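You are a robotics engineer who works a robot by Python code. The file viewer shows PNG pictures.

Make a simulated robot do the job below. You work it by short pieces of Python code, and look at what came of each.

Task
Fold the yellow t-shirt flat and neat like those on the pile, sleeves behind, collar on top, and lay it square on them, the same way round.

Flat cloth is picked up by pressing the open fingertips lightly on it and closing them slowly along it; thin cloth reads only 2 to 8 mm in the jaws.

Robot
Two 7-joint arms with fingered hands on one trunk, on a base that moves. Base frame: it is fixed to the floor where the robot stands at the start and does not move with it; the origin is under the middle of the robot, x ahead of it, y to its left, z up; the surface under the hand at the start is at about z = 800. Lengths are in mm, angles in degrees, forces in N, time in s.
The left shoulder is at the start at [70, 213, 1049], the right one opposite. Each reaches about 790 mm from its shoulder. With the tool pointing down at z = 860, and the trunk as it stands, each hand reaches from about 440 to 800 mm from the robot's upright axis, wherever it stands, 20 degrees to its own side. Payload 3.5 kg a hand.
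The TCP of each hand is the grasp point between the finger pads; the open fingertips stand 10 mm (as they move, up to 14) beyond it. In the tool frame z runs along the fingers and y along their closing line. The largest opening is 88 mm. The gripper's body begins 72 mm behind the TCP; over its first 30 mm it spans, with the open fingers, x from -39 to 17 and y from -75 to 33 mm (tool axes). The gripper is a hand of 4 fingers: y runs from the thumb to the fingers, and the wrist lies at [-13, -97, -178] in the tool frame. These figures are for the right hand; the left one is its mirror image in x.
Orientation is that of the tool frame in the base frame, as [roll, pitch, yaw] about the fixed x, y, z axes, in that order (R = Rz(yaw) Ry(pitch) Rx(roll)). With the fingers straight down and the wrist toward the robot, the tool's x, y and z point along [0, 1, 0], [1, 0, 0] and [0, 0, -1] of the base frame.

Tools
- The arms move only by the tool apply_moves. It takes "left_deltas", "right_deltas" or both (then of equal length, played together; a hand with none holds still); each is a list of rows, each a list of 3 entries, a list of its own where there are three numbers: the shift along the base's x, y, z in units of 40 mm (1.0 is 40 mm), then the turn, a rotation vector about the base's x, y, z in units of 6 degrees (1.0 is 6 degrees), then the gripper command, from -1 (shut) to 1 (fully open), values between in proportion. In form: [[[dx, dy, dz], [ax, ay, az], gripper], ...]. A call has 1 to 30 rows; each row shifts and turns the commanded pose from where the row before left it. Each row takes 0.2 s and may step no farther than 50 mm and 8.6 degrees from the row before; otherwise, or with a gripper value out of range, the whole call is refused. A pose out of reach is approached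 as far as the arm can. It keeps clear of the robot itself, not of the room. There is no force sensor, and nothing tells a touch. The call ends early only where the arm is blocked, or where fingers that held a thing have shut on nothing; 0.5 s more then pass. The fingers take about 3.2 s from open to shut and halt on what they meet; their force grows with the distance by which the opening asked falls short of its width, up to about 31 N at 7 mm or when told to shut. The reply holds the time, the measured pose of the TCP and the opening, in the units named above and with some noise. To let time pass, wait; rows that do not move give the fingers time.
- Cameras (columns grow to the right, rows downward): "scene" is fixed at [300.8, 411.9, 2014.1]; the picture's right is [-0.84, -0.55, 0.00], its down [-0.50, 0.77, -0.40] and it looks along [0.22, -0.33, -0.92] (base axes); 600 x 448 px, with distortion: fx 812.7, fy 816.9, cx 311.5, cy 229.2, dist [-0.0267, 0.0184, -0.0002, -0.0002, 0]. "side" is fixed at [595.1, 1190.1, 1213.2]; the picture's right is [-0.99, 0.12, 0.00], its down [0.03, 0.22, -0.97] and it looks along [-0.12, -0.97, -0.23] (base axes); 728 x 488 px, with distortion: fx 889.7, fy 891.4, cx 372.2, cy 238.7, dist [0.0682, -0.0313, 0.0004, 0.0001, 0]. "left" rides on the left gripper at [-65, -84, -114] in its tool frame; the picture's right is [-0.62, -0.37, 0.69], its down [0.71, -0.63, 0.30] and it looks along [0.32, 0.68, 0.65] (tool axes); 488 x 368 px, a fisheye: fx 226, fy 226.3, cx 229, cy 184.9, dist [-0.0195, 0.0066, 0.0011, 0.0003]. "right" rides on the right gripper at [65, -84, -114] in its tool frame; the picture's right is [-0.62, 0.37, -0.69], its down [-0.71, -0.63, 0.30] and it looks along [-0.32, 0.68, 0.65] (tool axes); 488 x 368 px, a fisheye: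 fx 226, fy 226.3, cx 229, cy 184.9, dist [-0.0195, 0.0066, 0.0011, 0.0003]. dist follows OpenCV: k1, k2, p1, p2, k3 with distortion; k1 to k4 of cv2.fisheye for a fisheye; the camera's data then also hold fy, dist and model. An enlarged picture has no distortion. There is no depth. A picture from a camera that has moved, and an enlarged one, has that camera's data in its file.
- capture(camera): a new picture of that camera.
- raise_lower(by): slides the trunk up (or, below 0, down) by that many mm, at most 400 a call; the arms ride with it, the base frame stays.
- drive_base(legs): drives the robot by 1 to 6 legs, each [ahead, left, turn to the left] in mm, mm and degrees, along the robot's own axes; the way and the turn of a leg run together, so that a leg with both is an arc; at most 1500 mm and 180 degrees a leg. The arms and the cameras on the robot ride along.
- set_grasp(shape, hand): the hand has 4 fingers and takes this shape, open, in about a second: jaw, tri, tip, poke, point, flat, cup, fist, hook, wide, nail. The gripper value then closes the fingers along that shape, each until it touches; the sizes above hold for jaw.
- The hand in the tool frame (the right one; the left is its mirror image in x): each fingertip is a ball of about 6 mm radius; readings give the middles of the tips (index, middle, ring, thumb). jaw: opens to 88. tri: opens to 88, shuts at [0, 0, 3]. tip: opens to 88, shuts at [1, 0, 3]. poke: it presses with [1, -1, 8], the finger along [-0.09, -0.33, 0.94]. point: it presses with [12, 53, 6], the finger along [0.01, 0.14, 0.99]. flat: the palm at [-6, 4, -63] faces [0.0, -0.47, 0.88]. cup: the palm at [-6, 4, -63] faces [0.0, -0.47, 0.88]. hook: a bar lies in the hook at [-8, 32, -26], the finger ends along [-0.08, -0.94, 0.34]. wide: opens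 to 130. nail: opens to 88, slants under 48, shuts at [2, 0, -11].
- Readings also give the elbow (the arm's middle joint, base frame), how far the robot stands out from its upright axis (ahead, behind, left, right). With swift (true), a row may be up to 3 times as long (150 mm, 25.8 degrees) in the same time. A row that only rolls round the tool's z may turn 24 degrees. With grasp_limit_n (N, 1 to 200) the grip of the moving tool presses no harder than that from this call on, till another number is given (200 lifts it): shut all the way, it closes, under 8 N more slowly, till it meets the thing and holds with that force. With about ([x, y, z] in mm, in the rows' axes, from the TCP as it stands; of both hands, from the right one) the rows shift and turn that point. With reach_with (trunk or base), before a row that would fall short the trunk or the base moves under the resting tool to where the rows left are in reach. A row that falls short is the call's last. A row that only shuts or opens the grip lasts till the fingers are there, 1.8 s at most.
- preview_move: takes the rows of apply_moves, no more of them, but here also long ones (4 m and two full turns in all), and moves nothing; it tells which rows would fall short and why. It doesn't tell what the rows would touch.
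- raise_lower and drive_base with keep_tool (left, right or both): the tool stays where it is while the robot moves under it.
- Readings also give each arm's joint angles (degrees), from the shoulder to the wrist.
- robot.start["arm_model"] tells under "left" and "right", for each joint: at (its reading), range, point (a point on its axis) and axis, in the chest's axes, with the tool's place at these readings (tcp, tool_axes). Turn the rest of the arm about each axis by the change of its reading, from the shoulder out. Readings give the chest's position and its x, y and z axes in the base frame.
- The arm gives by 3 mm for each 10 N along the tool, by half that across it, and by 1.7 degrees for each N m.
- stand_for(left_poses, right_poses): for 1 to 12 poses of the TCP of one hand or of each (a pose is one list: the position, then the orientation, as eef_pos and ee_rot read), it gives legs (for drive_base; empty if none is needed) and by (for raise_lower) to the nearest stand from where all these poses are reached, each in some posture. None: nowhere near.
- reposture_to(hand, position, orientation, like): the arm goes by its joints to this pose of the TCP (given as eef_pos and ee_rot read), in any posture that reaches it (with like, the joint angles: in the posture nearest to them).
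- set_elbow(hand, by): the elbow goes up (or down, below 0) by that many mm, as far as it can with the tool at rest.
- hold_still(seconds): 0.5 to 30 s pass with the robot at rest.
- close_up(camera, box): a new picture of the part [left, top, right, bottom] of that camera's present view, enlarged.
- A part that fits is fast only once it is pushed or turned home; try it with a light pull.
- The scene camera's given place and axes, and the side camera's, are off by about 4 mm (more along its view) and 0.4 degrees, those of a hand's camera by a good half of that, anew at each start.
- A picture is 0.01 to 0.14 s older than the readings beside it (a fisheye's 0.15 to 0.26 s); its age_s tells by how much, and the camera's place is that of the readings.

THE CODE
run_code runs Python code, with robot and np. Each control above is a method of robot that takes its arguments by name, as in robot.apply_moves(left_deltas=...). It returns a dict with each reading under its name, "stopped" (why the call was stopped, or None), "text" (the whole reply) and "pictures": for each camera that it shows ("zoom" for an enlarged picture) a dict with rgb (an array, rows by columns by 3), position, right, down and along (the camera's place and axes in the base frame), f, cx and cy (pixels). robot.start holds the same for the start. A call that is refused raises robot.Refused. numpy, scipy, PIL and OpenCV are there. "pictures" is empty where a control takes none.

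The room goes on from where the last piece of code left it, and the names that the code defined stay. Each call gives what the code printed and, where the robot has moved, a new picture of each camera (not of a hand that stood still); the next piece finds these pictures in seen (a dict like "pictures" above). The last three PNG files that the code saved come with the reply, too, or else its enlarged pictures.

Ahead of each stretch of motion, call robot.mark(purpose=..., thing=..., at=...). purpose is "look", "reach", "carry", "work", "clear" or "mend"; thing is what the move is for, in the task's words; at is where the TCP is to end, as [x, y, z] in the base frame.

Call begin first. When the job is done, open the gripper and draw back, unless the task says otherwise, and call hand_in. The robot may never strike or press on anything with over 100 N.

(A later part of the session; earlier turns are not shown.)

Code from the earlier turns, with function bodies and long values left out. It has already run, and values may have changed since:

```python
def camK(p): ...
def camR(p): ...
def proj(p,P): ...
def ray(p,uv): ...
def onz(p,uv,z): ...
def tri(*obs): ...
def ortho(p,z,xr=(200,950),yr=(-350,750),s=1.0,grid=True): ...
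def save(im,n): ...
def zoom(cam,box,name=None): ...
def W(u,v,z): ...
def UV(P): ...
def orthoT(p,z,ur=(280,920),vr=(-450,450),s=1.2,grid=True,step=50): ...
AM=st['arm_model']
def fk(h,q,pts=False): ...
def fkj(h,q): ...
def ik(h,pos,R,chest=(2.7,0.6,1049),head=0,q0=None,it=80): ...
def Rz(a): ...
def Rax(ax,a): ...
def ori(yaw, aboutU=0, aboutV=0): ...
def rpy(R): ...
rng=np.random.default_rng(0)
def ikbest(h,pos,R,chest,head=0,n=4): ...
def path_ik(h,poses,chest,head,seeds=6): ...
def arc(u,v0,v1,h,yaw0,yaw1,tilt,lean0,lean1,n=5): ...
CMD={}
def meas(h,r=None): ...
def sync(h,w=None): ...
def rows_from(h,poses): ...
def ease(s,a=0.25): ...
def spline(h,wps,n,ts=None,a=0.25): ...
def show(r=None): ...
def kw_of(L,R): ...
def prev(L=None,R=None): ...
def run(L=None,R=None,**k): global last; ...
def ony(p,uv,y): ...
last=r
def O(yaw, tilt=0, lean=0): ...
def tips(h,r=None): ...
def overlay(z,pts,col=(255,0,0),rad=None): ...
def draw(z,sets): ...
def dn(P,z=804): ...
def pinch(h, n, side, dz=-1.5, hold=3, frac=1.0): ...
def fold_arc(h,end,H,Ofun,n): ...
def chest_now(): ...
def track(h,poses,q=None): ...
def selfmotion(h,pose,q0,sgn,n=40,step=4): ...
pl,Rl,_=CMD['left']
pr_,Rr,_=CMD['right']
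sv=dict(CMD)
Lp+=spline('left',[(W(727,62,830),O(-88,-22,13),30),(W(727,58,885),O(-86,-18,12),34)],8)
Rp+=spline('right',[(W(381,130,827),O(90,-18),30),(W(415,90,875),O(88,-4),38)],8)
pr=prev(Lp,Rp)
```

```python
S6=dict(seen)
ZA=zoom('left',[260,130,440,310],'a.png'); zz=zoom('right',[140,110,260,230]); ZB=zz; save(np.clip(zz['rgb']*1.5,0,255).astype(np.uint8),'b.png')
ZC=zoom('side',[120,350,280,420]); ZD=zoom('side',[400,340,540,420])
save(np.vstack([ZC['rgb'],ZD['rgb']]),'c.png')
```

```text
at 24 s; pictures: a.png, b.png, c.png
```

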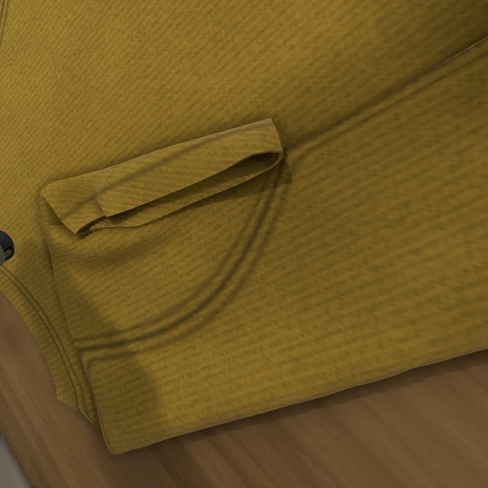

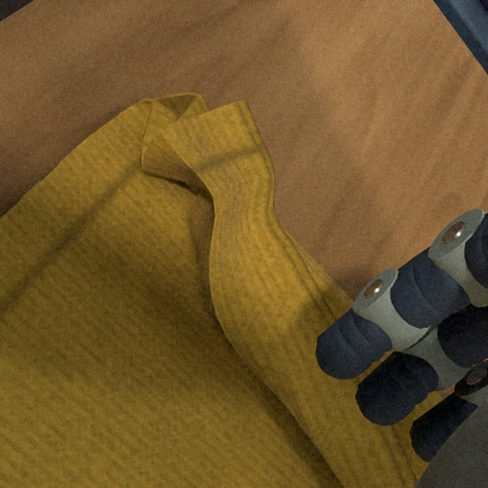

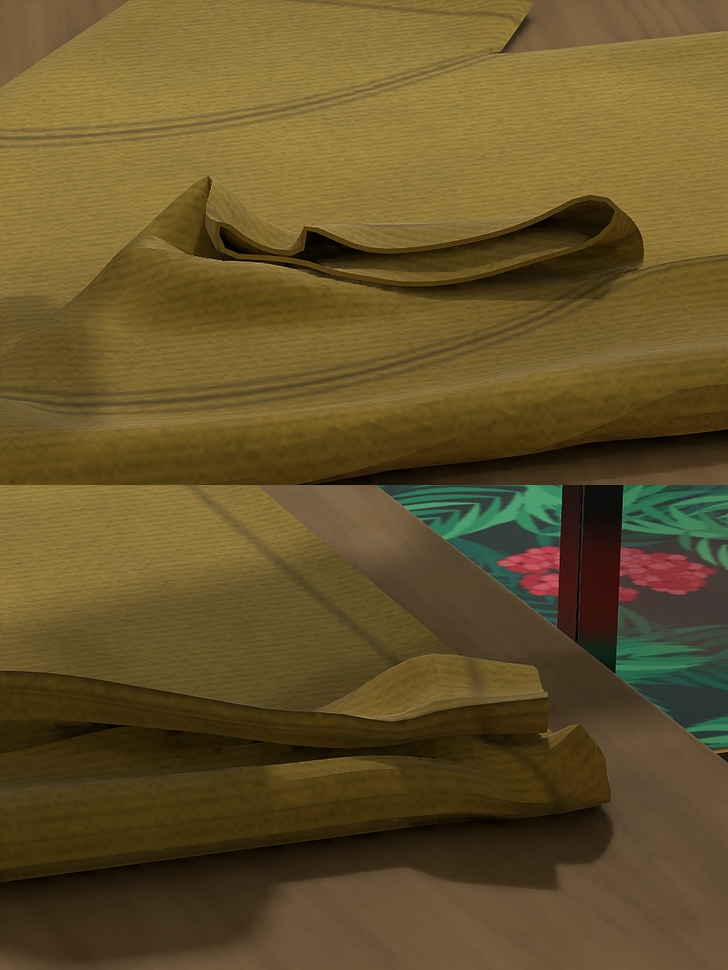

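```python
def T(*o):
    X,e=tri(*o); return UV(X).round(1),[float(x) for x in e]
print('cuff far',T((ZA,(80,235)),(ZC,(222,252))))
print('cuff notch',T((ZA,(104,215)),(ZC,(305,228))))
print('cuff near',T((ZA,(282,153)),(ZC,(612,203))))
print('apex far',T((ZA,(42,188)),(ZC,(209,178))))
print('armpit',T((ZA,(288,152)),(ZC,(643,266))))
print('hem corner',T((ZB,(245,101)),(ZD,(547,208))))
print('hem apex',T((ZB,(166,128)),(ZD,(538,180))))
print('fold end',T((ZB,(200,94)),(ZD,(603,270))))
print('shoulder corner',T((ZA,(112,454)),(S6['side'],(83,448))))
a=orthoT(S6['right'],822,(320,800),(50,260),1.8); b=orthoT(S6['left'],822,(320,800),(0,260),1.8)
save(np.hstack([np.clip(a*1.5,0,255).astype(np.uint8),b]),'a.png')
```

```text
cuff far (array([732.2,  93.7, 818.8]), [2.1, 2.1])
cuff notch (array([711.2,  93.9, 822.8]), [2.6, 2.6])
cuff near (array([638. , 117.9, 831.1]), [2.4, 2.4])
apex far (array([730.2,  58.6, 823.7]), [4.7, 4.7])
armpit (array([633.9, 121. , 814.9]), [0.3, 0.3])
hem corner (array([367.2, 198.6, 833.2]), [0.5, 0.5])
hem apex (array([356.7, 171.6, 828.3]), [0.8, 0.8])
fold end (array([356.9, 203.8, 819.1]), [1.7, 1.7])
shoulder corner (array([824. , 198.3, 807.3]), [2.3, 2.3])
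at 24 s; pictures: a.png
```

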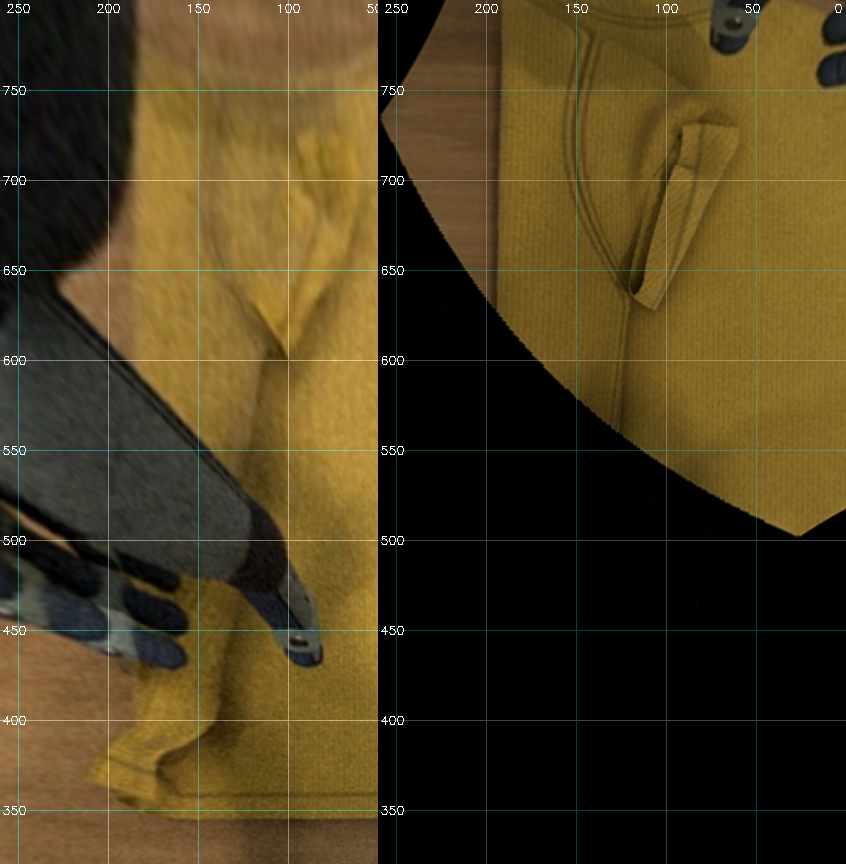

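```python
def sols(h,p,R,n=25,ch=None,hd=None):
    if ch is None: ch,hd=chest_now()
    rg=np.array(AM[h]['range']); out=[]
    for k in range(n):
        q,e,P=ik(h,p,R,ch,hd,rng.uniform(rg[:,0],rg[:,1]))
        if e<1: out.append((q,P))
    out.sort(key=lambda a:a[0][2])
    for q,P in out[::max(1,len(out)//8)]: print('  ',q.round(),UV(P[3]).round())
    return out
for nm,h,p,R in [('L end','left',W(731,112,822),O(-92,-30,15)),('L sleeve stroke','left',W(700,100,817),O(-100,3,0)),('L sleeve stroke yaw0','left',W(690,100,817),O(-15,0,0)),('L hem','left',W(375,190,817),O(-90,5,0)),('R sleeve stroke','right',W(705,110,817),O(80,0,0))]:
    print(nm); sols(h,p,R,40)
```

```text
L end
   [ 91. -16. -23.   4. -62. -58. -21.] [ 470.  239. 1031.]
   [114. -20.   2.  50. -14. -48. -68.] [ 447.  205. 1135.]
   [114. -17.  15.  51.   6. -49. -84.] [ 450.  214. 1137.]
   [111. -15.  26.  49.  23. -48. -98.] [ 454.  220. 1130.]
   [ 108.  -14.   35.   43.   39.  -46. -112.] [ 458.  221. 1116.]
   [  98.  -20.   45.   17.   63.  -46. -138.] [ 452.  186. 1068.]
   [  99.  -19.   46.   20.   62.  -44. -137.] [ 454.  190. 1072.]
   [  99.  -19.   46.   21.   62.  -44. -136.] [ 454.  192. 1074.]
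   [  99.  -19.   47.   21.   62.  -44. -136.] [ 454.  192. 1074.]
L sleeve stroke
   [  74.  -10. -139.   14.   59.   93.  139.] [471. 273. 991.]
   [  71.  -16. -133.   26.   55.  102.  134.] [463. 248. 973.]
   [  71.  -16. -133.   26.   55.  102.  134.] [462. 247. 973.]
   [ 95.  -1.  17.  29. -53. -60. -49.] [ 479.  293. 1050.]
   [ 93.  -2.  17.  25. -56. -61. -45.] [ 479.  292. 1040.]
   [ 92.  -2.  17.  22. -57. -63. -44.] [ 478.  290. 1032.]
   [100.   0.  21.  40. -40. -59. -61.] [ 478.  300. 1076.]
   [ 87.  -3.  22.  13. -60. -69. -40.] [ 475.  284. 1008.]
   [ 82.  -4.  28.   4. -58. -77. -41.] [470. 272. 987.]
   [ 101.    5.   49.   47.   17.  -59. -107.] [ 477.  314. 1088.]
   [  94.   -5.   63.   20.   58.  -64. -144.] [ 474.  255. 1056.]
   [  96.    0.   64.   32.   50.  -60. -136.] [ 478.  282. 1067.]
   [  95.   -1.   64.   30.   52.  -60. -137.] [ 477.  279. 1065.]
   [  94.   -3.   64.   25.   56.  -62. -142.] [ 476.  265. 1060.]
L sleeve stroke yaw0
   [131. -21.  11.  91.   1.  -1.  10.] [ 406.  197. 1210.]
   [131. -21.  11.  91.   1.  -1.  10.] [ 406.  197. 1210.]
   [129. -12.  22.  91.  13.  -0.   1.] [ 423.  235. 1208.]
   [122.  -1.  38.  89.  29.   4. -12.] [ 445.  286. 1187.]
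   [120.   2.  43.  89.  33.   5. -15.] [ 450.  297. 1179.]
   [114.   7.  53.  88.  42.   9. -22.] [ 460.  321. 1155.]
   [105.  12.  69.  86.  54.  16. -32.] [ 470.  344. 1115.]
   [ 91.  15.  91.  82.  66.  27. -44.] [ 475.  358. 1056.]
   [ 79.  14. 111.  80.  76.  40. -53.] [ 472.  353. 1004.]
   [ 76.  13. 115.  79.  78.  43. -55.] [471. 350. 993.]
   [ 71.  11. 125.  78.  82.  50. -60.] [466. 340. 969.]
L hem
R sleeve stroke
   [  65.  -19. -145.   38.   67.   93.  165.] [449. -37. 951.]
   [ 90. -10. -42.   4. -78. -12.  10.] [ 476.  -87. 1031.]
   [110.   1.  29.  60. -10. -40. -67.] [ 468. -111. 1127.]
   [108.   5.  40.  60.   5. -41. -78.] [ 470. -123. 1119.]
   [105.   7.  51.  59.  19. -40. -89.] [ 472. -131. 1107.]
   [102.   8.  59.  57.  30. -38. -98.] [ 474. -134. 1095.]
   [  96.    8.   75.   51.   48.  -33. -113.] [ 476. -131. 1074.]
   [  90.    5.   93.   41.   64.  -23. -129.] [ 478. -115. 1052.]
at 24 s; pictures: none, as the robot has not moved
```

```python
ch,hd=chest_now()
tp,tR=W(702,130,868),O(-100,0,0)
qt,e,P=ik('left',tp,tR,ch,hd,np.array([110,0,30,50,-10,-52,-85.])); print(qt.round(),e)
def fkw(h,q):
    ch,hd=chest_now(); t,R=fk(h,q); return Rz(hd)@t+ch,Rz(hd)@R
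q0=np.array(last['left_joint angles'])
for s in np.linspace(0,1,9): print(UV(fkw('left',q0+(qt-q0)*s)[0]).round(),end=' ')
# Cartesian alternative
Lp=spline('left',[(tp,tR,8)],8); track('left',Lp); pr=prev(Lp)
```

```text
[110.   6.  32.  51. -11. -64. -83.] 0.08728046132608783
[723.  54. 891.] [737.  73. 886.] [745.  90. 879.] [748. 106. 872.] [746. 118. 866.] [739. 126. 861.] [729. 131. 859.] [717. 132. 861.] [702. 130. 868.] [726.  61. 884.] [107. -20. -19.  24. -61. -43. -17.] 0.1 wristdist 555 elb [ 459.  217. 1107.]
[723.  70. 882.] [107. -17. -17.  25. -63. -43. -18.] 0.1 wristdist 553 elb [ 463.  228. 1106.]
[719.  82. 879.] [106. -14. -13.  25. -65. -45. -21.] 0.2 wristdist 551 elb [ 468.  244. 1101.]
[714.  94. 876.] [104. -10.  -7.  25. -66. -49. -24.] 0.2 wristdist 550 elb [ 472.  260. 1094.]
[710. 106. 874.] [103.  -6.   1.  25. -66. -55. -29.] 0.3 wristdist 550 elb [ 475.  276. 1087.]
[706. 118. 871.] [101.  -2.   9.  26. -64. -61. -34.] 0.2 wristdist 552 elb [ 477.  291. 1079.]
[703. 127. 869.] [100.   0.  16.  26. -61. -66. -38.] 0.1 wristdist 554 elb [ 478.  302. 1072.]
[702. 130. 868.] [ 99.   1.  18.  26. -60. -68. -40.] 0.2 wristdist 555 elb [ 479.  305. 1070.]
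left_deltas max step 13.0 4.1
every row is in reach
left fingertips at the last pose, as now bent (base frame): [[662.0, 226.0, 866.0], [676.0, 225.0, 866.0], [690.0, 225.0, 870.0], [667.0, 271.0, 868.0]]
at 24 s; pictures: scene, side
```

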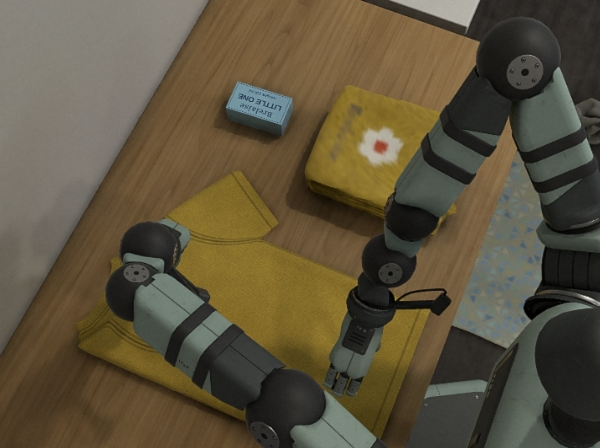

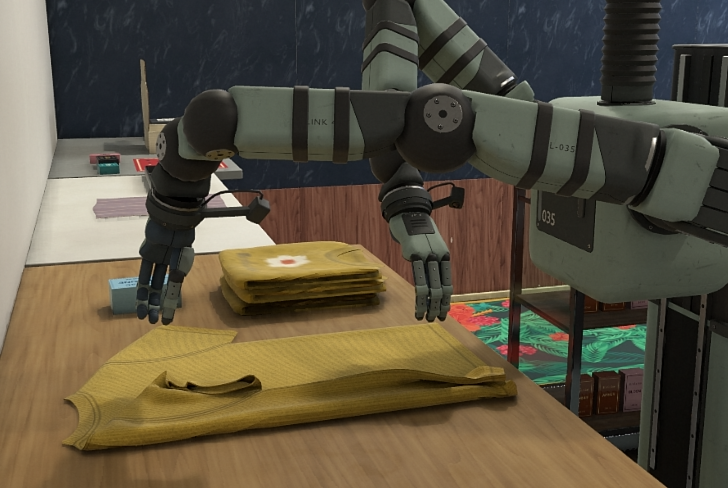

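```python
robot.mark(purpose='mend',thing='yellow t-shirt, curled cuff and hem edge',at=list(tp))
r=robot.reposture_to(hand='left',position=list(tp),orientation=list(rpy(tR)),like=list(qt)); last=r
CMD['left']=(tp,tR,CMD['left'][2]); show()
```

```text
left uvz [701.5 130.  867.3] cmd [702. 130. 868.] roterr [ 0.  -0.  -0.2] w 31.9 q [111.0, 6.4, 32.6, 52.5, -10.3, -63.8, -83.3] elb [ 466.  327. 1133.]
right uvz [413.9  89.1 875.3] cmd [415.  90. 875.] roterr [ 0.1  0.1 -0.2] w 37.0 q [144.2, 22.7, 35.1, 139.7, -2.4, -3.9, -71.8] elb [ 362. -214. 1262.]
base [93.9, 115.8, 9.8] [ 114.6   97.3 1049.8] t 26.7 stopped None
at 27 s; pictures: scene, left, side
```

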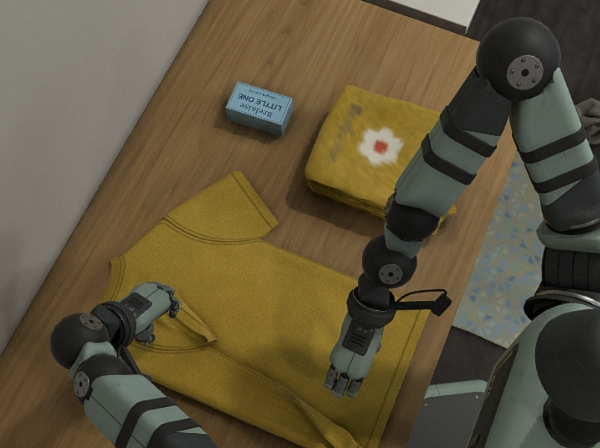

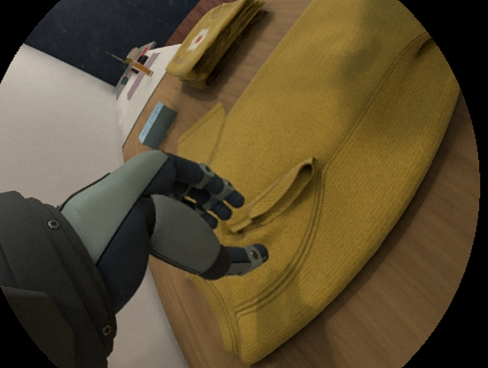

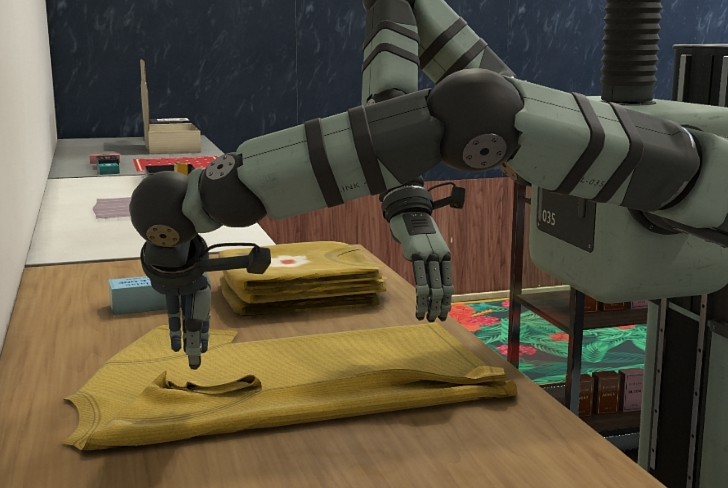

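```python
Lp=spline('left',[(W(702,129,840),O(-100),10),(W(701,128,814),O(-100),8)],14,ts=[0,0.6,1])
Rp=spline('right',[(W(395,190,868),O(90),16),(W(385,228,842),O(90),8),(W(384,222,827),O(90,2),8),(W(384,190,824),O(90,2),8),(W(384,185,813),O(90,2),8)],14,ts=[0,0.33,0.52,0.63,0.85,1],a=0.15)
pr=prev(Lp,Rp)
if 'every row' in pr['text']:
    r=run(Lp,Rp)
    zoom('left',[190,140,340,290],'a.png'); zz=zoom('right',[150,160,280,290]); save(np.clip(zz['rgb']*1.5,0,255).astype(np.uint8),'b.png'); zoom('side',[400,340,540,420],'c.png')
```

```text
left_deltas max step 6.2 0.0
right_deltas max step 27.4 1.2
every row is in reach
left fingertips at the last pose, as now bent (base frame): [[663.0, 226.0, 810.0], [677.0, 225.0, 810.0], [691.0, 225.0, 814.0], [668.0, 271.0, 812.0]]
right fingertips at the last pose, as now bent (base frame): [[336.0, 272.0, 809.0], [350.0, 274.0, 810.0], [364.0, 276.0, 813.0], [351.0, 223.0, 811.0]]
left uvz [700.7 128.8 813.3] cmd [701. 128. 814.] roterr [-0.2  0.  -0.2] w 5.5 q [105.1, 5.3, 30.8, 51.0, -11.8, -59.8, -85.2] elb [ 473.  323. 1103.]
right uvz [383.4 184.3 813.4] cmd [384. 185. 813.] roterr [-0.   0.2  0. ] w 8.8 q [135.0, -5.1, 46.3, 129.7, -0.7, 8.0, -56.6] elb [ 401.  -69. 1242.]
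base [93.9, 115.8, 9.8] [ 114.9   98.  1049.8] t 30.7 stopped None
at 31 s; pictures: scene, right, left, side, a.png, b.png, c.png
```

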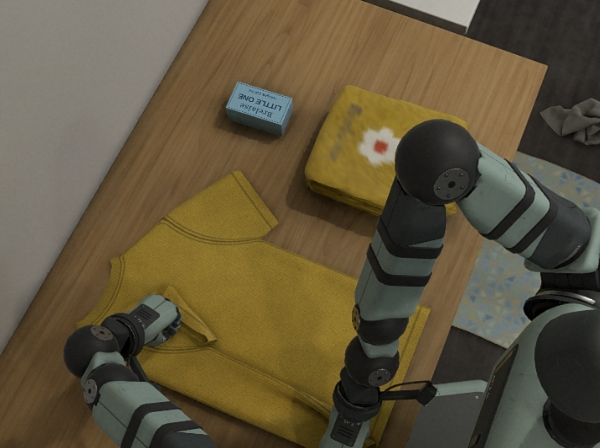

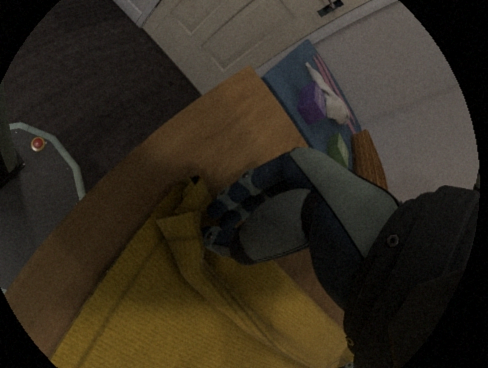

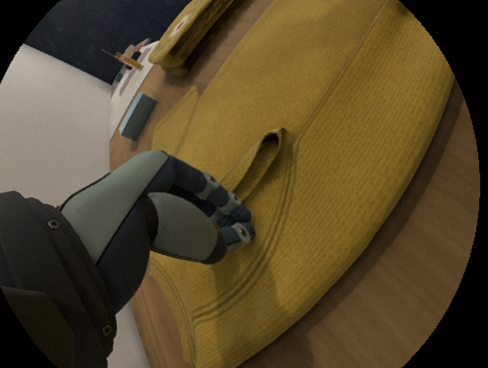

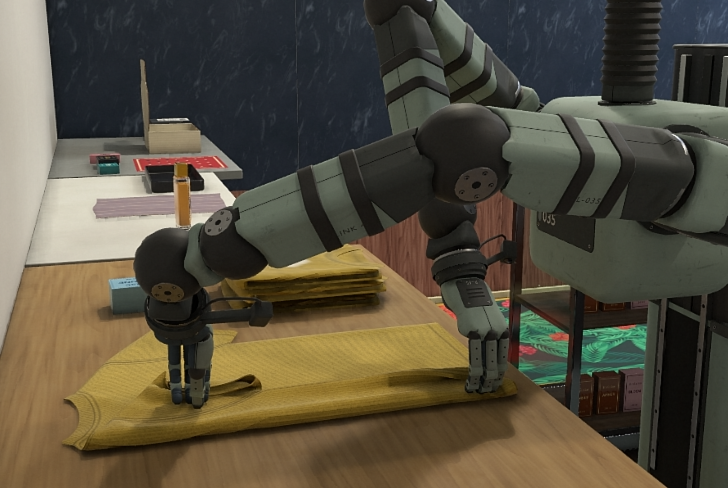

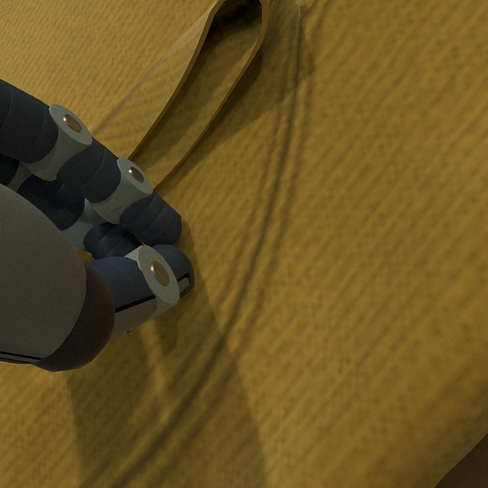

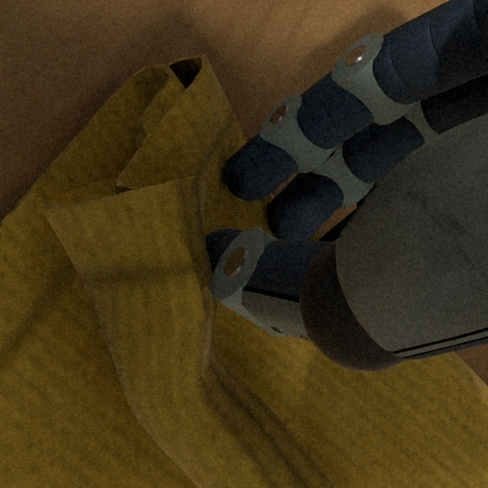

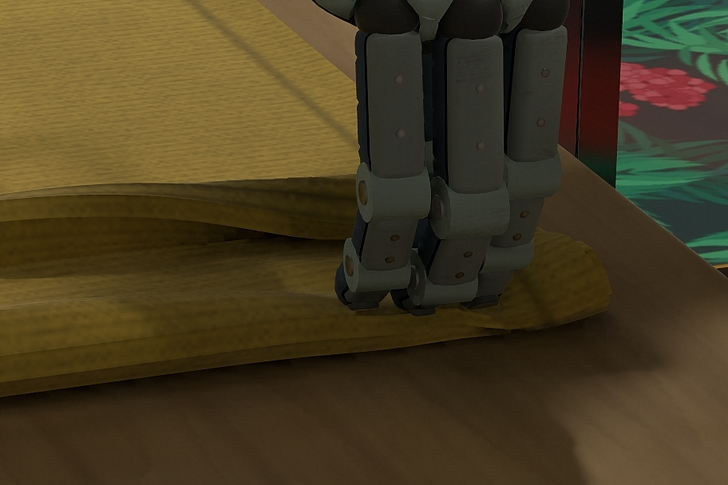

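```python
def spread(h,n,side,w1,Ofun,z1):
    p,R,w=CMD[h]; d=R[:,1].copy(); d[2]=0; d/=np.linalg.norm(d); out=[]
    for i in range(1,n+1):
        s=i/n; q=p+side*d*(w1-w)/2*s; q[2]=p[2]+(z1-p[2])*min(1,3*s)
        out.append((q,Ofun(s),w+(w1-w)*s))
    return out+[out[-1]]
Lp=spread('left',16,+1,88,lambda s:O(-100,3*min(1,2*s)),812.5)
Rp=spread('right',16,-1,88,lambda s:O(90,2+s),812.5)
pr=prev(Lp,Rp)
if 'every row' in pr['text']:
    r=run(Lp,Rp)
    zoom('left',[170,110,350,290],'a.png'); zz=zoom('right',[130,140,300,310]); save(np.clip(zz['rgb']*1.5,0,255).astype(np.uint8),'b.png'); zoom('side',[100,310,540,450],'c.png')
```

```text
left_deltas max step 2.5 0.4
right_deltas max step 2.5 0.1
every row is in reach
left fingertips at the last pose, as now bent (base frame): [[663.0, 201.0, 811.0], [677.0, 200.0, 810.0], [691.0, 205.0, 812.0], [668.0, 214.0, 810.0]]
right fingertips at the last pose, as now bent (base frame): [[345.0, 217.0, 808.0], [359.0, 219.0, 809.0], [373.0, 223.0, 812.0], [354.0, 197.0, 811.0]]
left uvz [694.1  89.3 811.6] cmd [694.1  88.6 812.5] roterr [ 0.2 -0.1 -0.2] w 82.5 q [103.9, 3.0, 33.5, 51.1, -12.2, -56.8, -83.4] elb [ 474.  310. 1097.]
right uvz [382.8 143.3 812.3] cmd [384.  145.  812.5] roterr [ 0.2 -0.1  0. ] w 82.3 q [136.0, 0.6, 41.7, 135.6, -1.9, 8.8, -62.3] elb [ 401.  -99. 1247.]
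base [93.9, 115.8, 9.8] [ 114.8   97.8 1049.8] t 34.6 stopped None
at 35 s; pictures: scene, right, left, side, a.png, b.png, c.png
```

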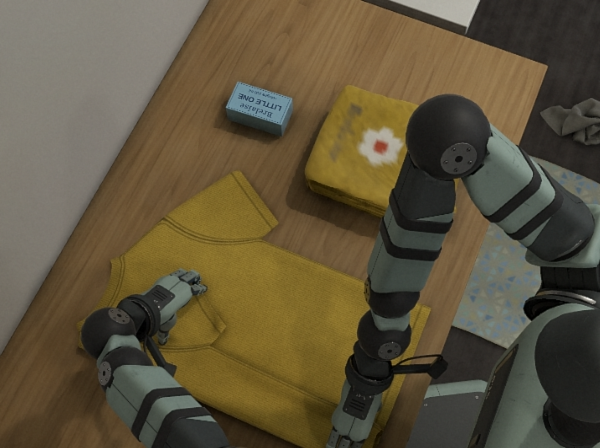

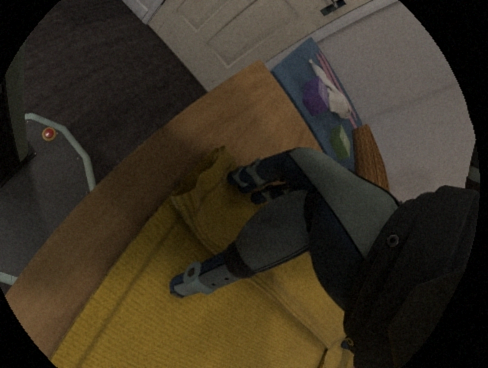

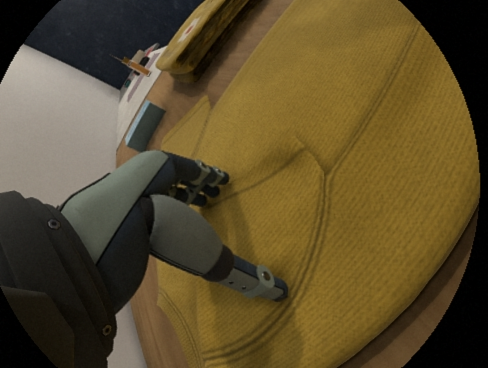

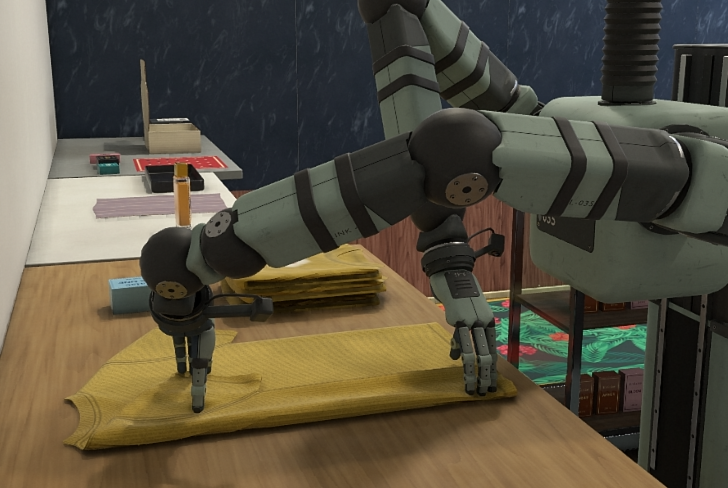

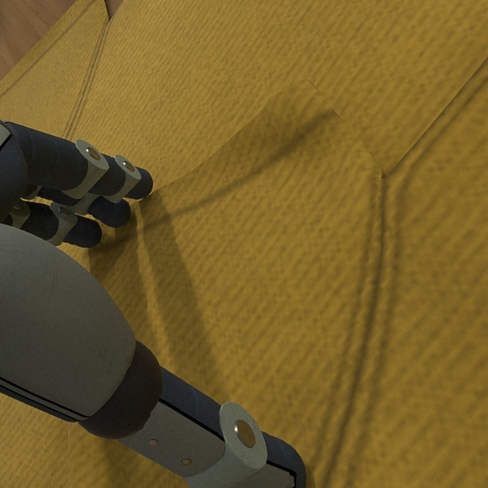

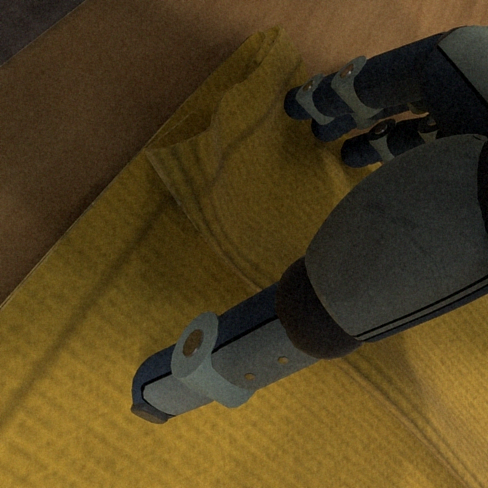

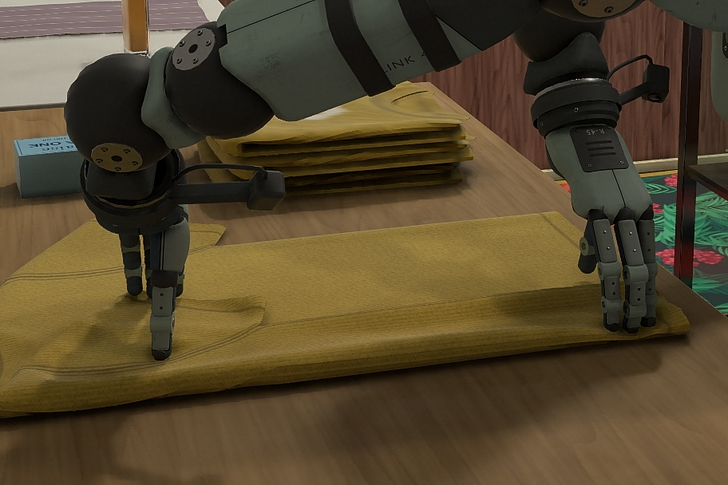

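```python
Lp=spline('left',[(W(688,92,850),O(-98,2),80),(W(560,115,895),O(-92),55),(W(400,10,868),O(-90),34),(W(372,-42,828),O(-90),32)],22,ts=[0,0.13,0.48,0.83,1],a=0.15)
Rp=spline('right',[(W(390,135,852),O(90,2),80),(W(490,-30,900),O(86),55),(W(670,-120,875),O(80),38),(W(722,-142,828),O(80),36)],22,ts=[0,0.13,0.45,0.8,1],a=0.15)
pr=prev(Lp,Rp)
track('left',Lp[::3]); track('right',Rp[::3])
print(min(np.linalg.norm(a[0]-b[0]) for a,b in zip(Lp,Rp)))
```

```text
left_deltas max step 34.5 1.0
right_deltas max step 41.4 0.9
every row is in reach
left fingertips at the last pose, as now bent (base frame): [[377.0, -27.0, 826.0], [392.0, -24.0, 825.0], [406.0, -23.0, 827.0], [365.0, 72.0, 827.0]]
right fingertips at the last pose, as now bent (base frame): [[729.0, 32.0, 826.0], [743.0, 35.0, 826.0], [757.0, 35.0, 829.0], [734.0, -66.0, 827.0]]
[694.  89. 815.] [103.   3.  34.  50. -12. -57. -83.] 0.0 wristdist 556 elb [ 476.  308. 1096.]
[688.  92. 849.] [110.   5.  34.  57. -11. -56. -80.] 0.0 wristdist 545 elb [ 469.  316. 1128.]
[646. 103. 878.] [122.   9.  32.  77. -10. -47. -78.] 0.0 wristdist 497 elb [ 445.  342. 1186.]
[574. 115. 894.] [135.  15.  30. 101.  -8. -35. -76.] 0.2 wristdist 420 elb [ 405.  369. 1238.]
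[498.  92. 891.] [142.  14.  33. 118.  -6. -22. -71.] 0.0 wristdist 352 elb [ 381.  367. 1263.]
[419.  32. 875.] [143.   5.  43. 128.  -4.  -6. -59.] 0.0 wristdist 309 elb [ 377.  316. 1274.]
[381. -20. 848.] [140.  -6.  50. 127.  -2.   4. -50.] 0.0 wristdist 315 elb [ 383.  255. 1262.]
[372. -42. 828.] [137. -12.  52. 124.  -1.   7. -48.] 0.0 wristdist 328 elb [ 389.  226. 1247.]
[384. 145. 815.] [136.   0.  42. 135.  -2.   7. -62.] 0.1 wristdist 281 elb [ 401.  -99. 1248.]
[390. 136. 851.] [142.   6.  42. 136.  -2.   1. -61.] 0.0 wristdist 274 elb [ 379. -127. 1271.]
[426.  64. 884.] [149.  22.  32. 137.  -1. -12. -71.] 0.0 wristdist 268 elb [ 345. -211. 1278.]
[489. -29. 900.] [153.  34.  18. 127.   1. -29. -86.] 0.2 wristdist 315 elb [ 317. -274. 1261.]
[572. -79. 894.] [144.  34.  16. 107.  -0. -40. -90.] 0.0 wristdist 397 elb [ 348. -275. 1237.]
[ 658. -115.  879.] [129.  31.  20.  82.  -4. -51. -89.] 0.0 wristdist 483 elb [ 397. -261. 1193.]
[ 707. -136.  849.] [116.  29.  24.  62.  -7. -59. -89.] 0.0 wristdist 535 elb [ 431. -247. 1141.]
[ 722. -142.  828.] [109.  27.  26.  53.  -8. -61. -89.] 0.1 wristdist 552 elb [ 443. -240. 1114.]
165.88197130361738
at 35 s; pictures: scene, side
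```

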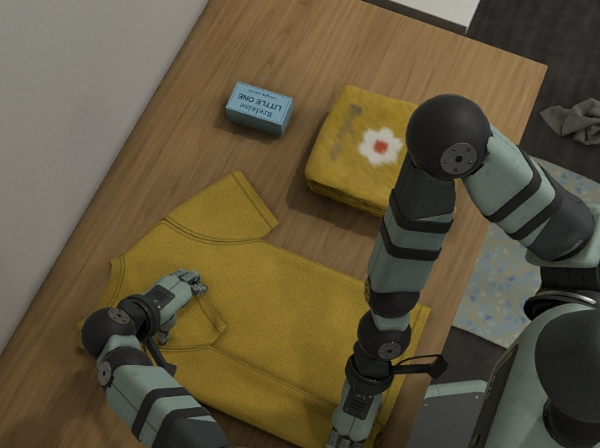

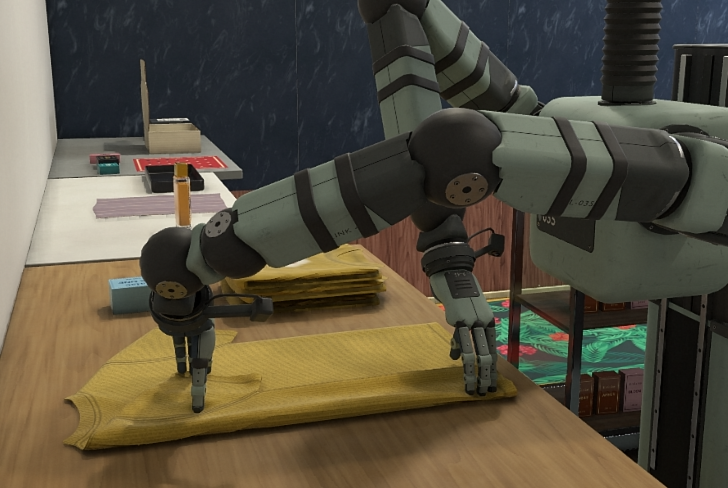

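```python
robot.mark(purpose='reach',thing='yellow t-shirt, right sleeve and hem corner',at=list(W(722,-142,807)))
r=run(Lp,Rp); S7=dict(seen) if False else None
ZL=zoom('left',[190,170,310,290]); ZR=zoom('right',[160,165,280,285])
save(np.hstack([draw(ZL,[(tips('left'),(255,0,0),6),(dn(tips('left'),802),(0,255,255),0)]),draw(ZR,[(tips('right'),(255,0,0),6),(dn(tips('right'),801),(0,255,255),0)])]),'a.png')
sc=robot.capture(camera='scene')['pictures']['scene']
save(orthoT(sc,806,(320,900),(-230,260),1.3),'b.png')
print(UV(tips('left')).round(1),UV(tips('right')).round(1))
```

```text
left uvz [372.5 -41.9 828.1] cmd [372. -42. 828.] roterr [0.2 0.2 0.1] w 33.4 q [137.6, -11.8, 51.9, 124.2, -0.6, 7.3, -48.1] elb [ 386.  227. 1248.]
right uvz [ 720.4 -144.1  828.8] cmd [ 722. -142.  828.] roterr [-0.  0.  0.] w 35.9 q [110.6, 27.7, 24.7, 55.2, -8.4, -60.5, -88.9] elb [ 439. -242. 1119.]
base [93.9, 115.8, 9.8] [ 114.7   96.3 1049.8] t 40.7 stopped None
[[367.7 -64.8 824.8]
 [381.3 -64.5 824.5]
 [395.6 -64.4 828. ]
 [372.9 -18.4 826.3]] [[ 719.5 -119.9  826. ]
 [ 733.2 -122.3  826.2]
 [ 747.4 -123.7  828.6]
 [ 716.  -167.4  827.2]]
at 41 s; pictures: scene, right, left, side, a.png, b.png
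```

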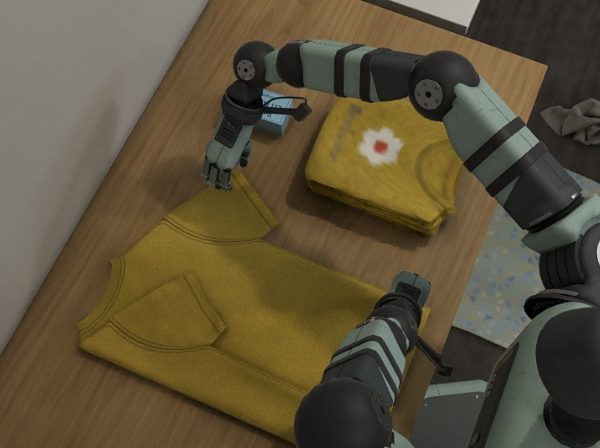

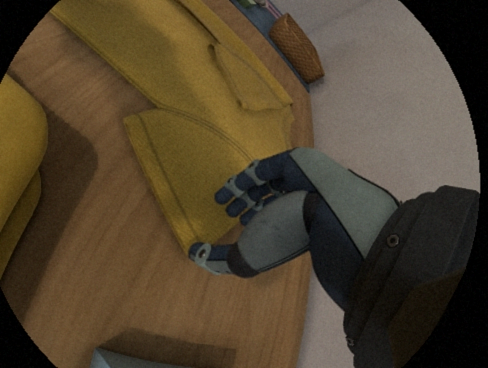

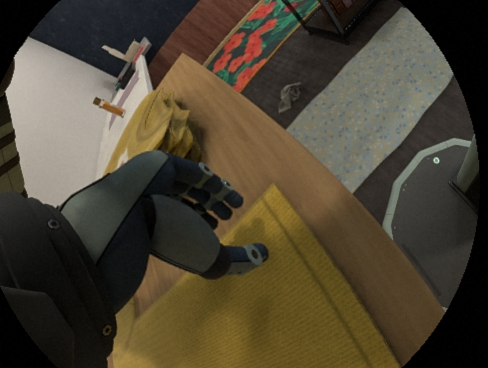

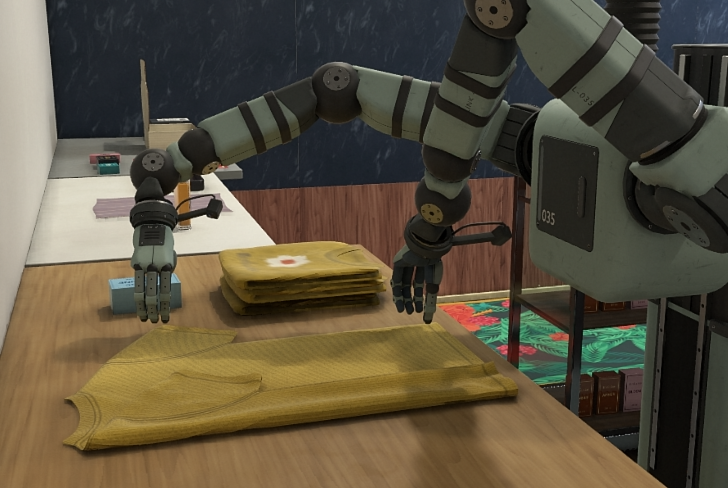

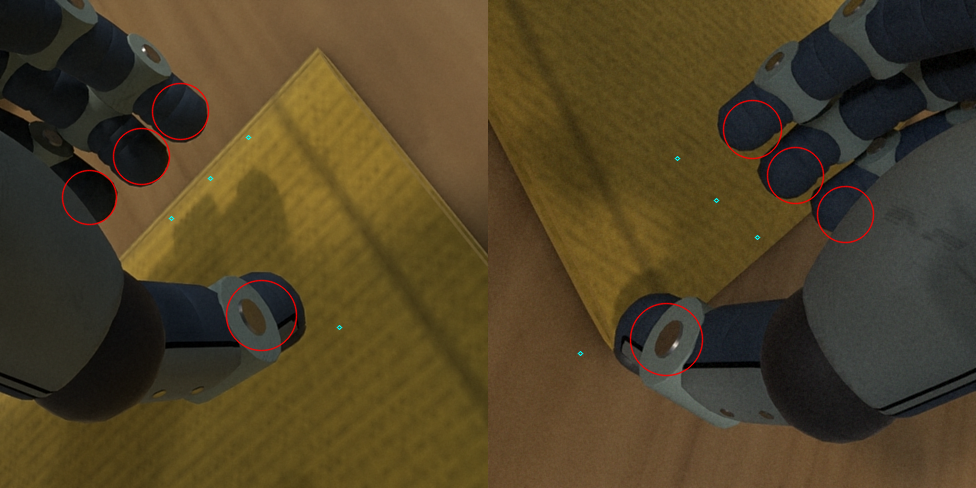

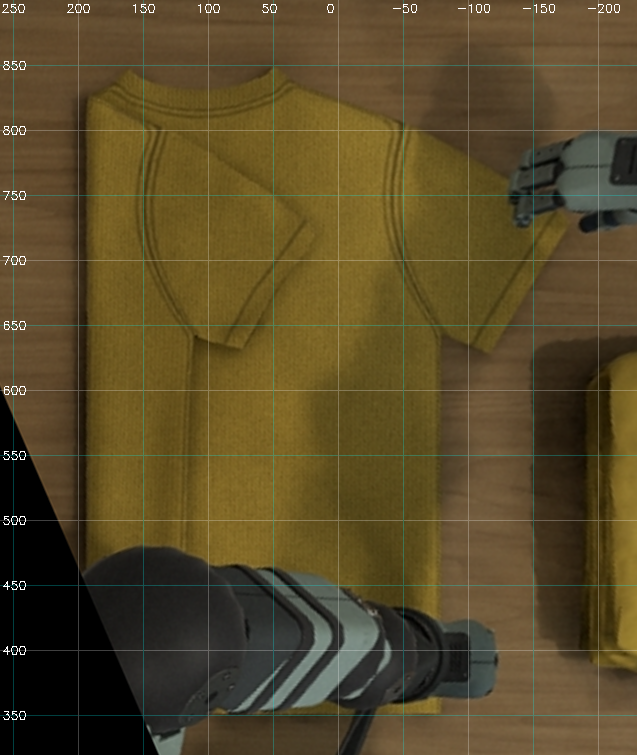

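```python
print(UV(onz(ZR,[(612-488,343),(500-488,145),(712-488,303),(822-488,212)],801)).round(1))
print(UV(onz(ZL,[(318,49),(125,257)],802)).round(1))
```

```text
[[ 721.5 -162.8  801. ]
 [ 683.2 -141.6  801. ]
 [ 741.  -144.1  801. ]
 [ 765.2 -105.8  801. ]]
[[342.4 -67.7 802. ]
 [412.4 -66.2 802. ]]
at 41 s; pictures: none, as the robot has not moved
```

```python
Lp=spline('left',[(W(367,-40,808),O(-90),32)],5,a=0.4)
Rp=spline('right',[(W(729,-132,817),O(80),36),(W(730,-131,807),O(80),36)],5,a=0.4)
r=run(Lp,Rp)
ZL=zoom('left',[190,170,310,290]); ZR=zoom('right',[160,165,280,285])
save(np.hstack([ZL['rgb'],ZR['rgb']]),'a.png')
zoom('side',[110,290,210,350],'b.png'); zoom('side',[370,290,470,350],'c.png')
```

```text
left uvz [367.3 -40.2 808.5] cmd [367. -40. 808.] roterr [0.1 0.1 0.2] w 33.4 q [134.8, -13.8, 50.4, 124.5, -1.1, 10.9, -49.4] elb [ 394.  218. 1235.]
right uvz [ 728.5 -132.3  808.4] cmd [ 730. -131.  807.] roterr [0.1 0.  0.1] w 35.9 q [106.1, 25.7, 26.4, 51.1, -9.0, -60.1, -88.5] elb [ 448. -232. 1100.]
base [93.9, 115.8, 9.8] [ 114.5   96.3 1049.9] t 42.2 stopped None
at 42 s; pictures: scene, right, left, side, a.png, b.png, c.png
```

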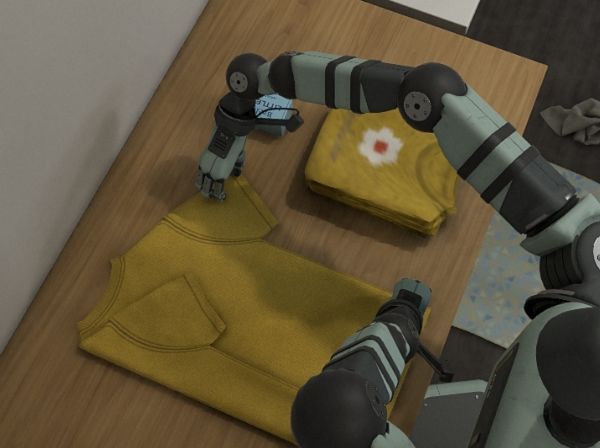

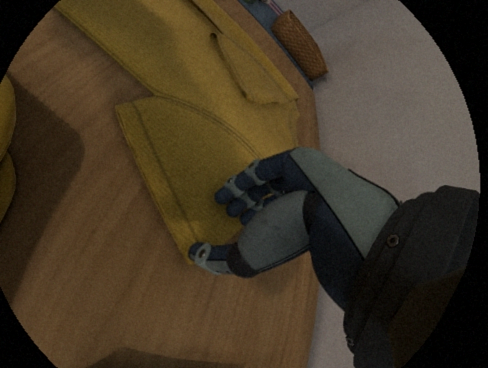

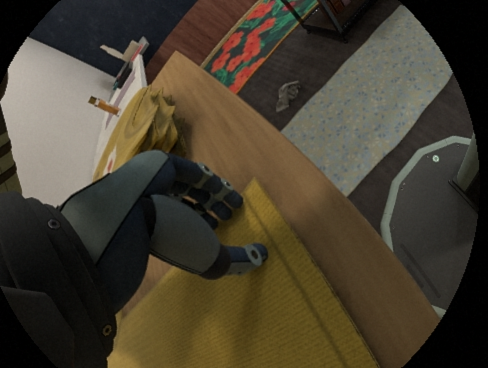

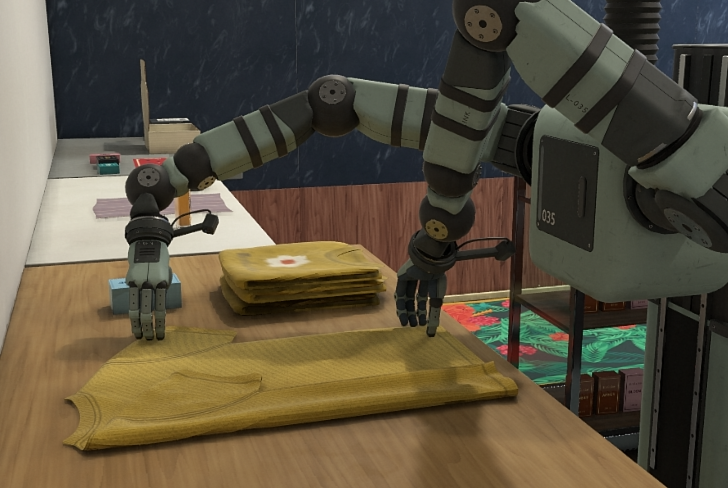

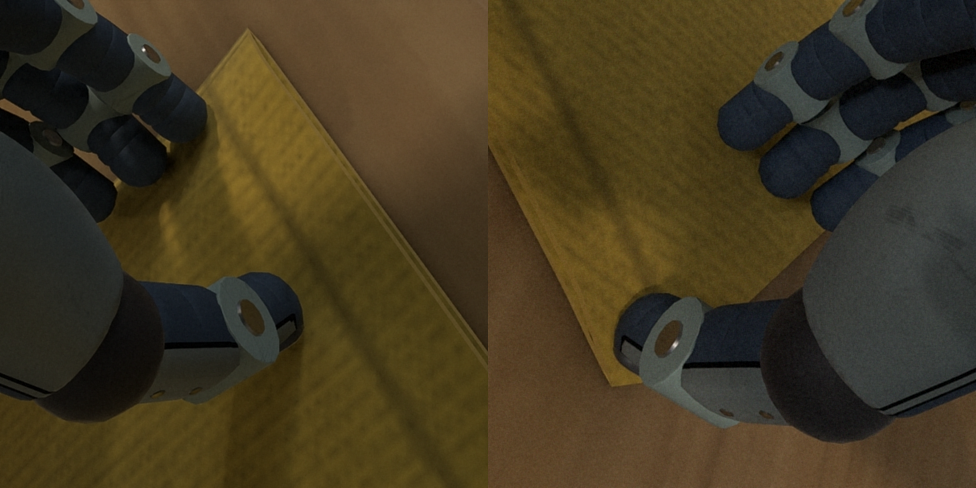

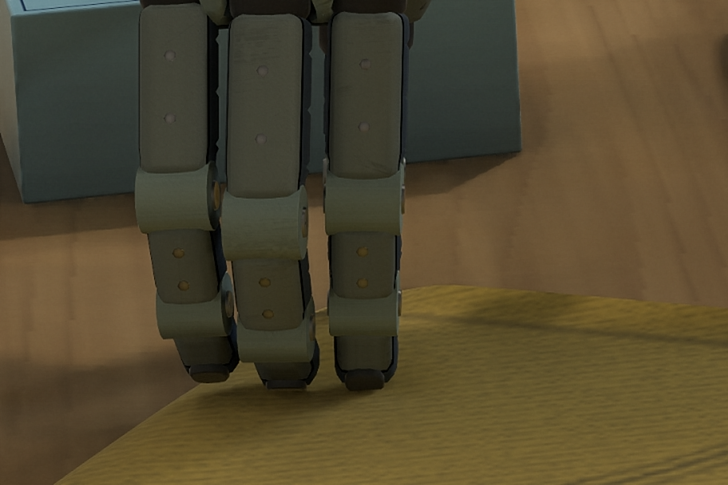

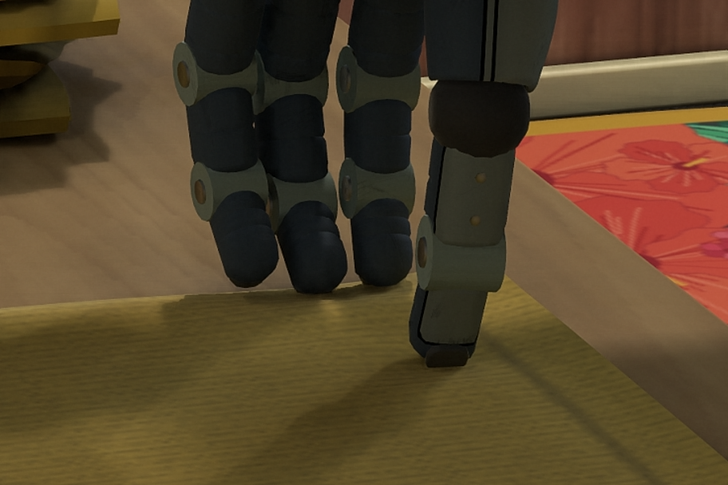

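```python
robot.mark(purpose='work',thing='yellow t-shirt, pinch right side',at=list(W(733,-115,805)))
Lp=pinch('left',9,-1,dz=-2.5,frac=1.45); Rp=pinch('right',9,+1,dz=-2.0,frac=1.0)
r=run(Lp,Rp); print(r['left_fingertips'],r['right_fingertips'])
ZL=zoom('left',[190,150,330,290]); ZR=zoom('right',[140,145,280,285])
save(np.hstack([ZL['rgb'],ZR['rgb']]),'a.png')
sc=robot.capture(camera='scene')['pictures']['scene']
save(orthoT(sc,806,(320,900),(-230,260),1.3),'b.png')
print(UV(tips('left')).round(1),UV(tips('right')).round(1))
```

```text
left uvz [366.2 -20.6 809. ] cmd [367.  -19.7 805.5] roterr [-0.3  0.1  0.2] w 3.5 q [134.8, -10.9, 48.3, 128.1, -2.6, 12.4, -52.3] elb [ 398.  233. 1238.]
right uvz [ 731.9 -116.9  807.8] cmd [ 732.8 -115.2  805. ] roterr [ 0.2 -0.1  0. ] w 3.5 q [105.6, 24.1, 27.1, 50.9, -8.8, -59.0, -87.4] elb [ 452. -225. 1099.]
base [93.9, 115.8, 9.8] [ 114.    96.5 1049.9] t 45.1 stopped None
[[-3.6, 11.7, 4.6], [9.3, 4.9, 1.5], [22.4, 3.2, -0.5], [-0.6, 0.9, -1.4]] [[6.2, 9.4, 3.4], [-9.5, 2.1, -0.3], [-23.3, 2.7, 0.2], [2.8, 0.0, -1.1]]
[[362.6 -32.3 804.5]
 [375.5 -25.5 807.5]
 [388.6 -23.7 809.4]
 [365.6 -21.5 810.4]] [[ 727.5 -106.5  804.4]
 [ 741.6 -116.5  808.1]
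 [ 755.3 -118.3  807.7]
 [ 729.2 -116.4  808.9]]
at 45 s; pictures: scene, right, left, side, a.png, b.png
```

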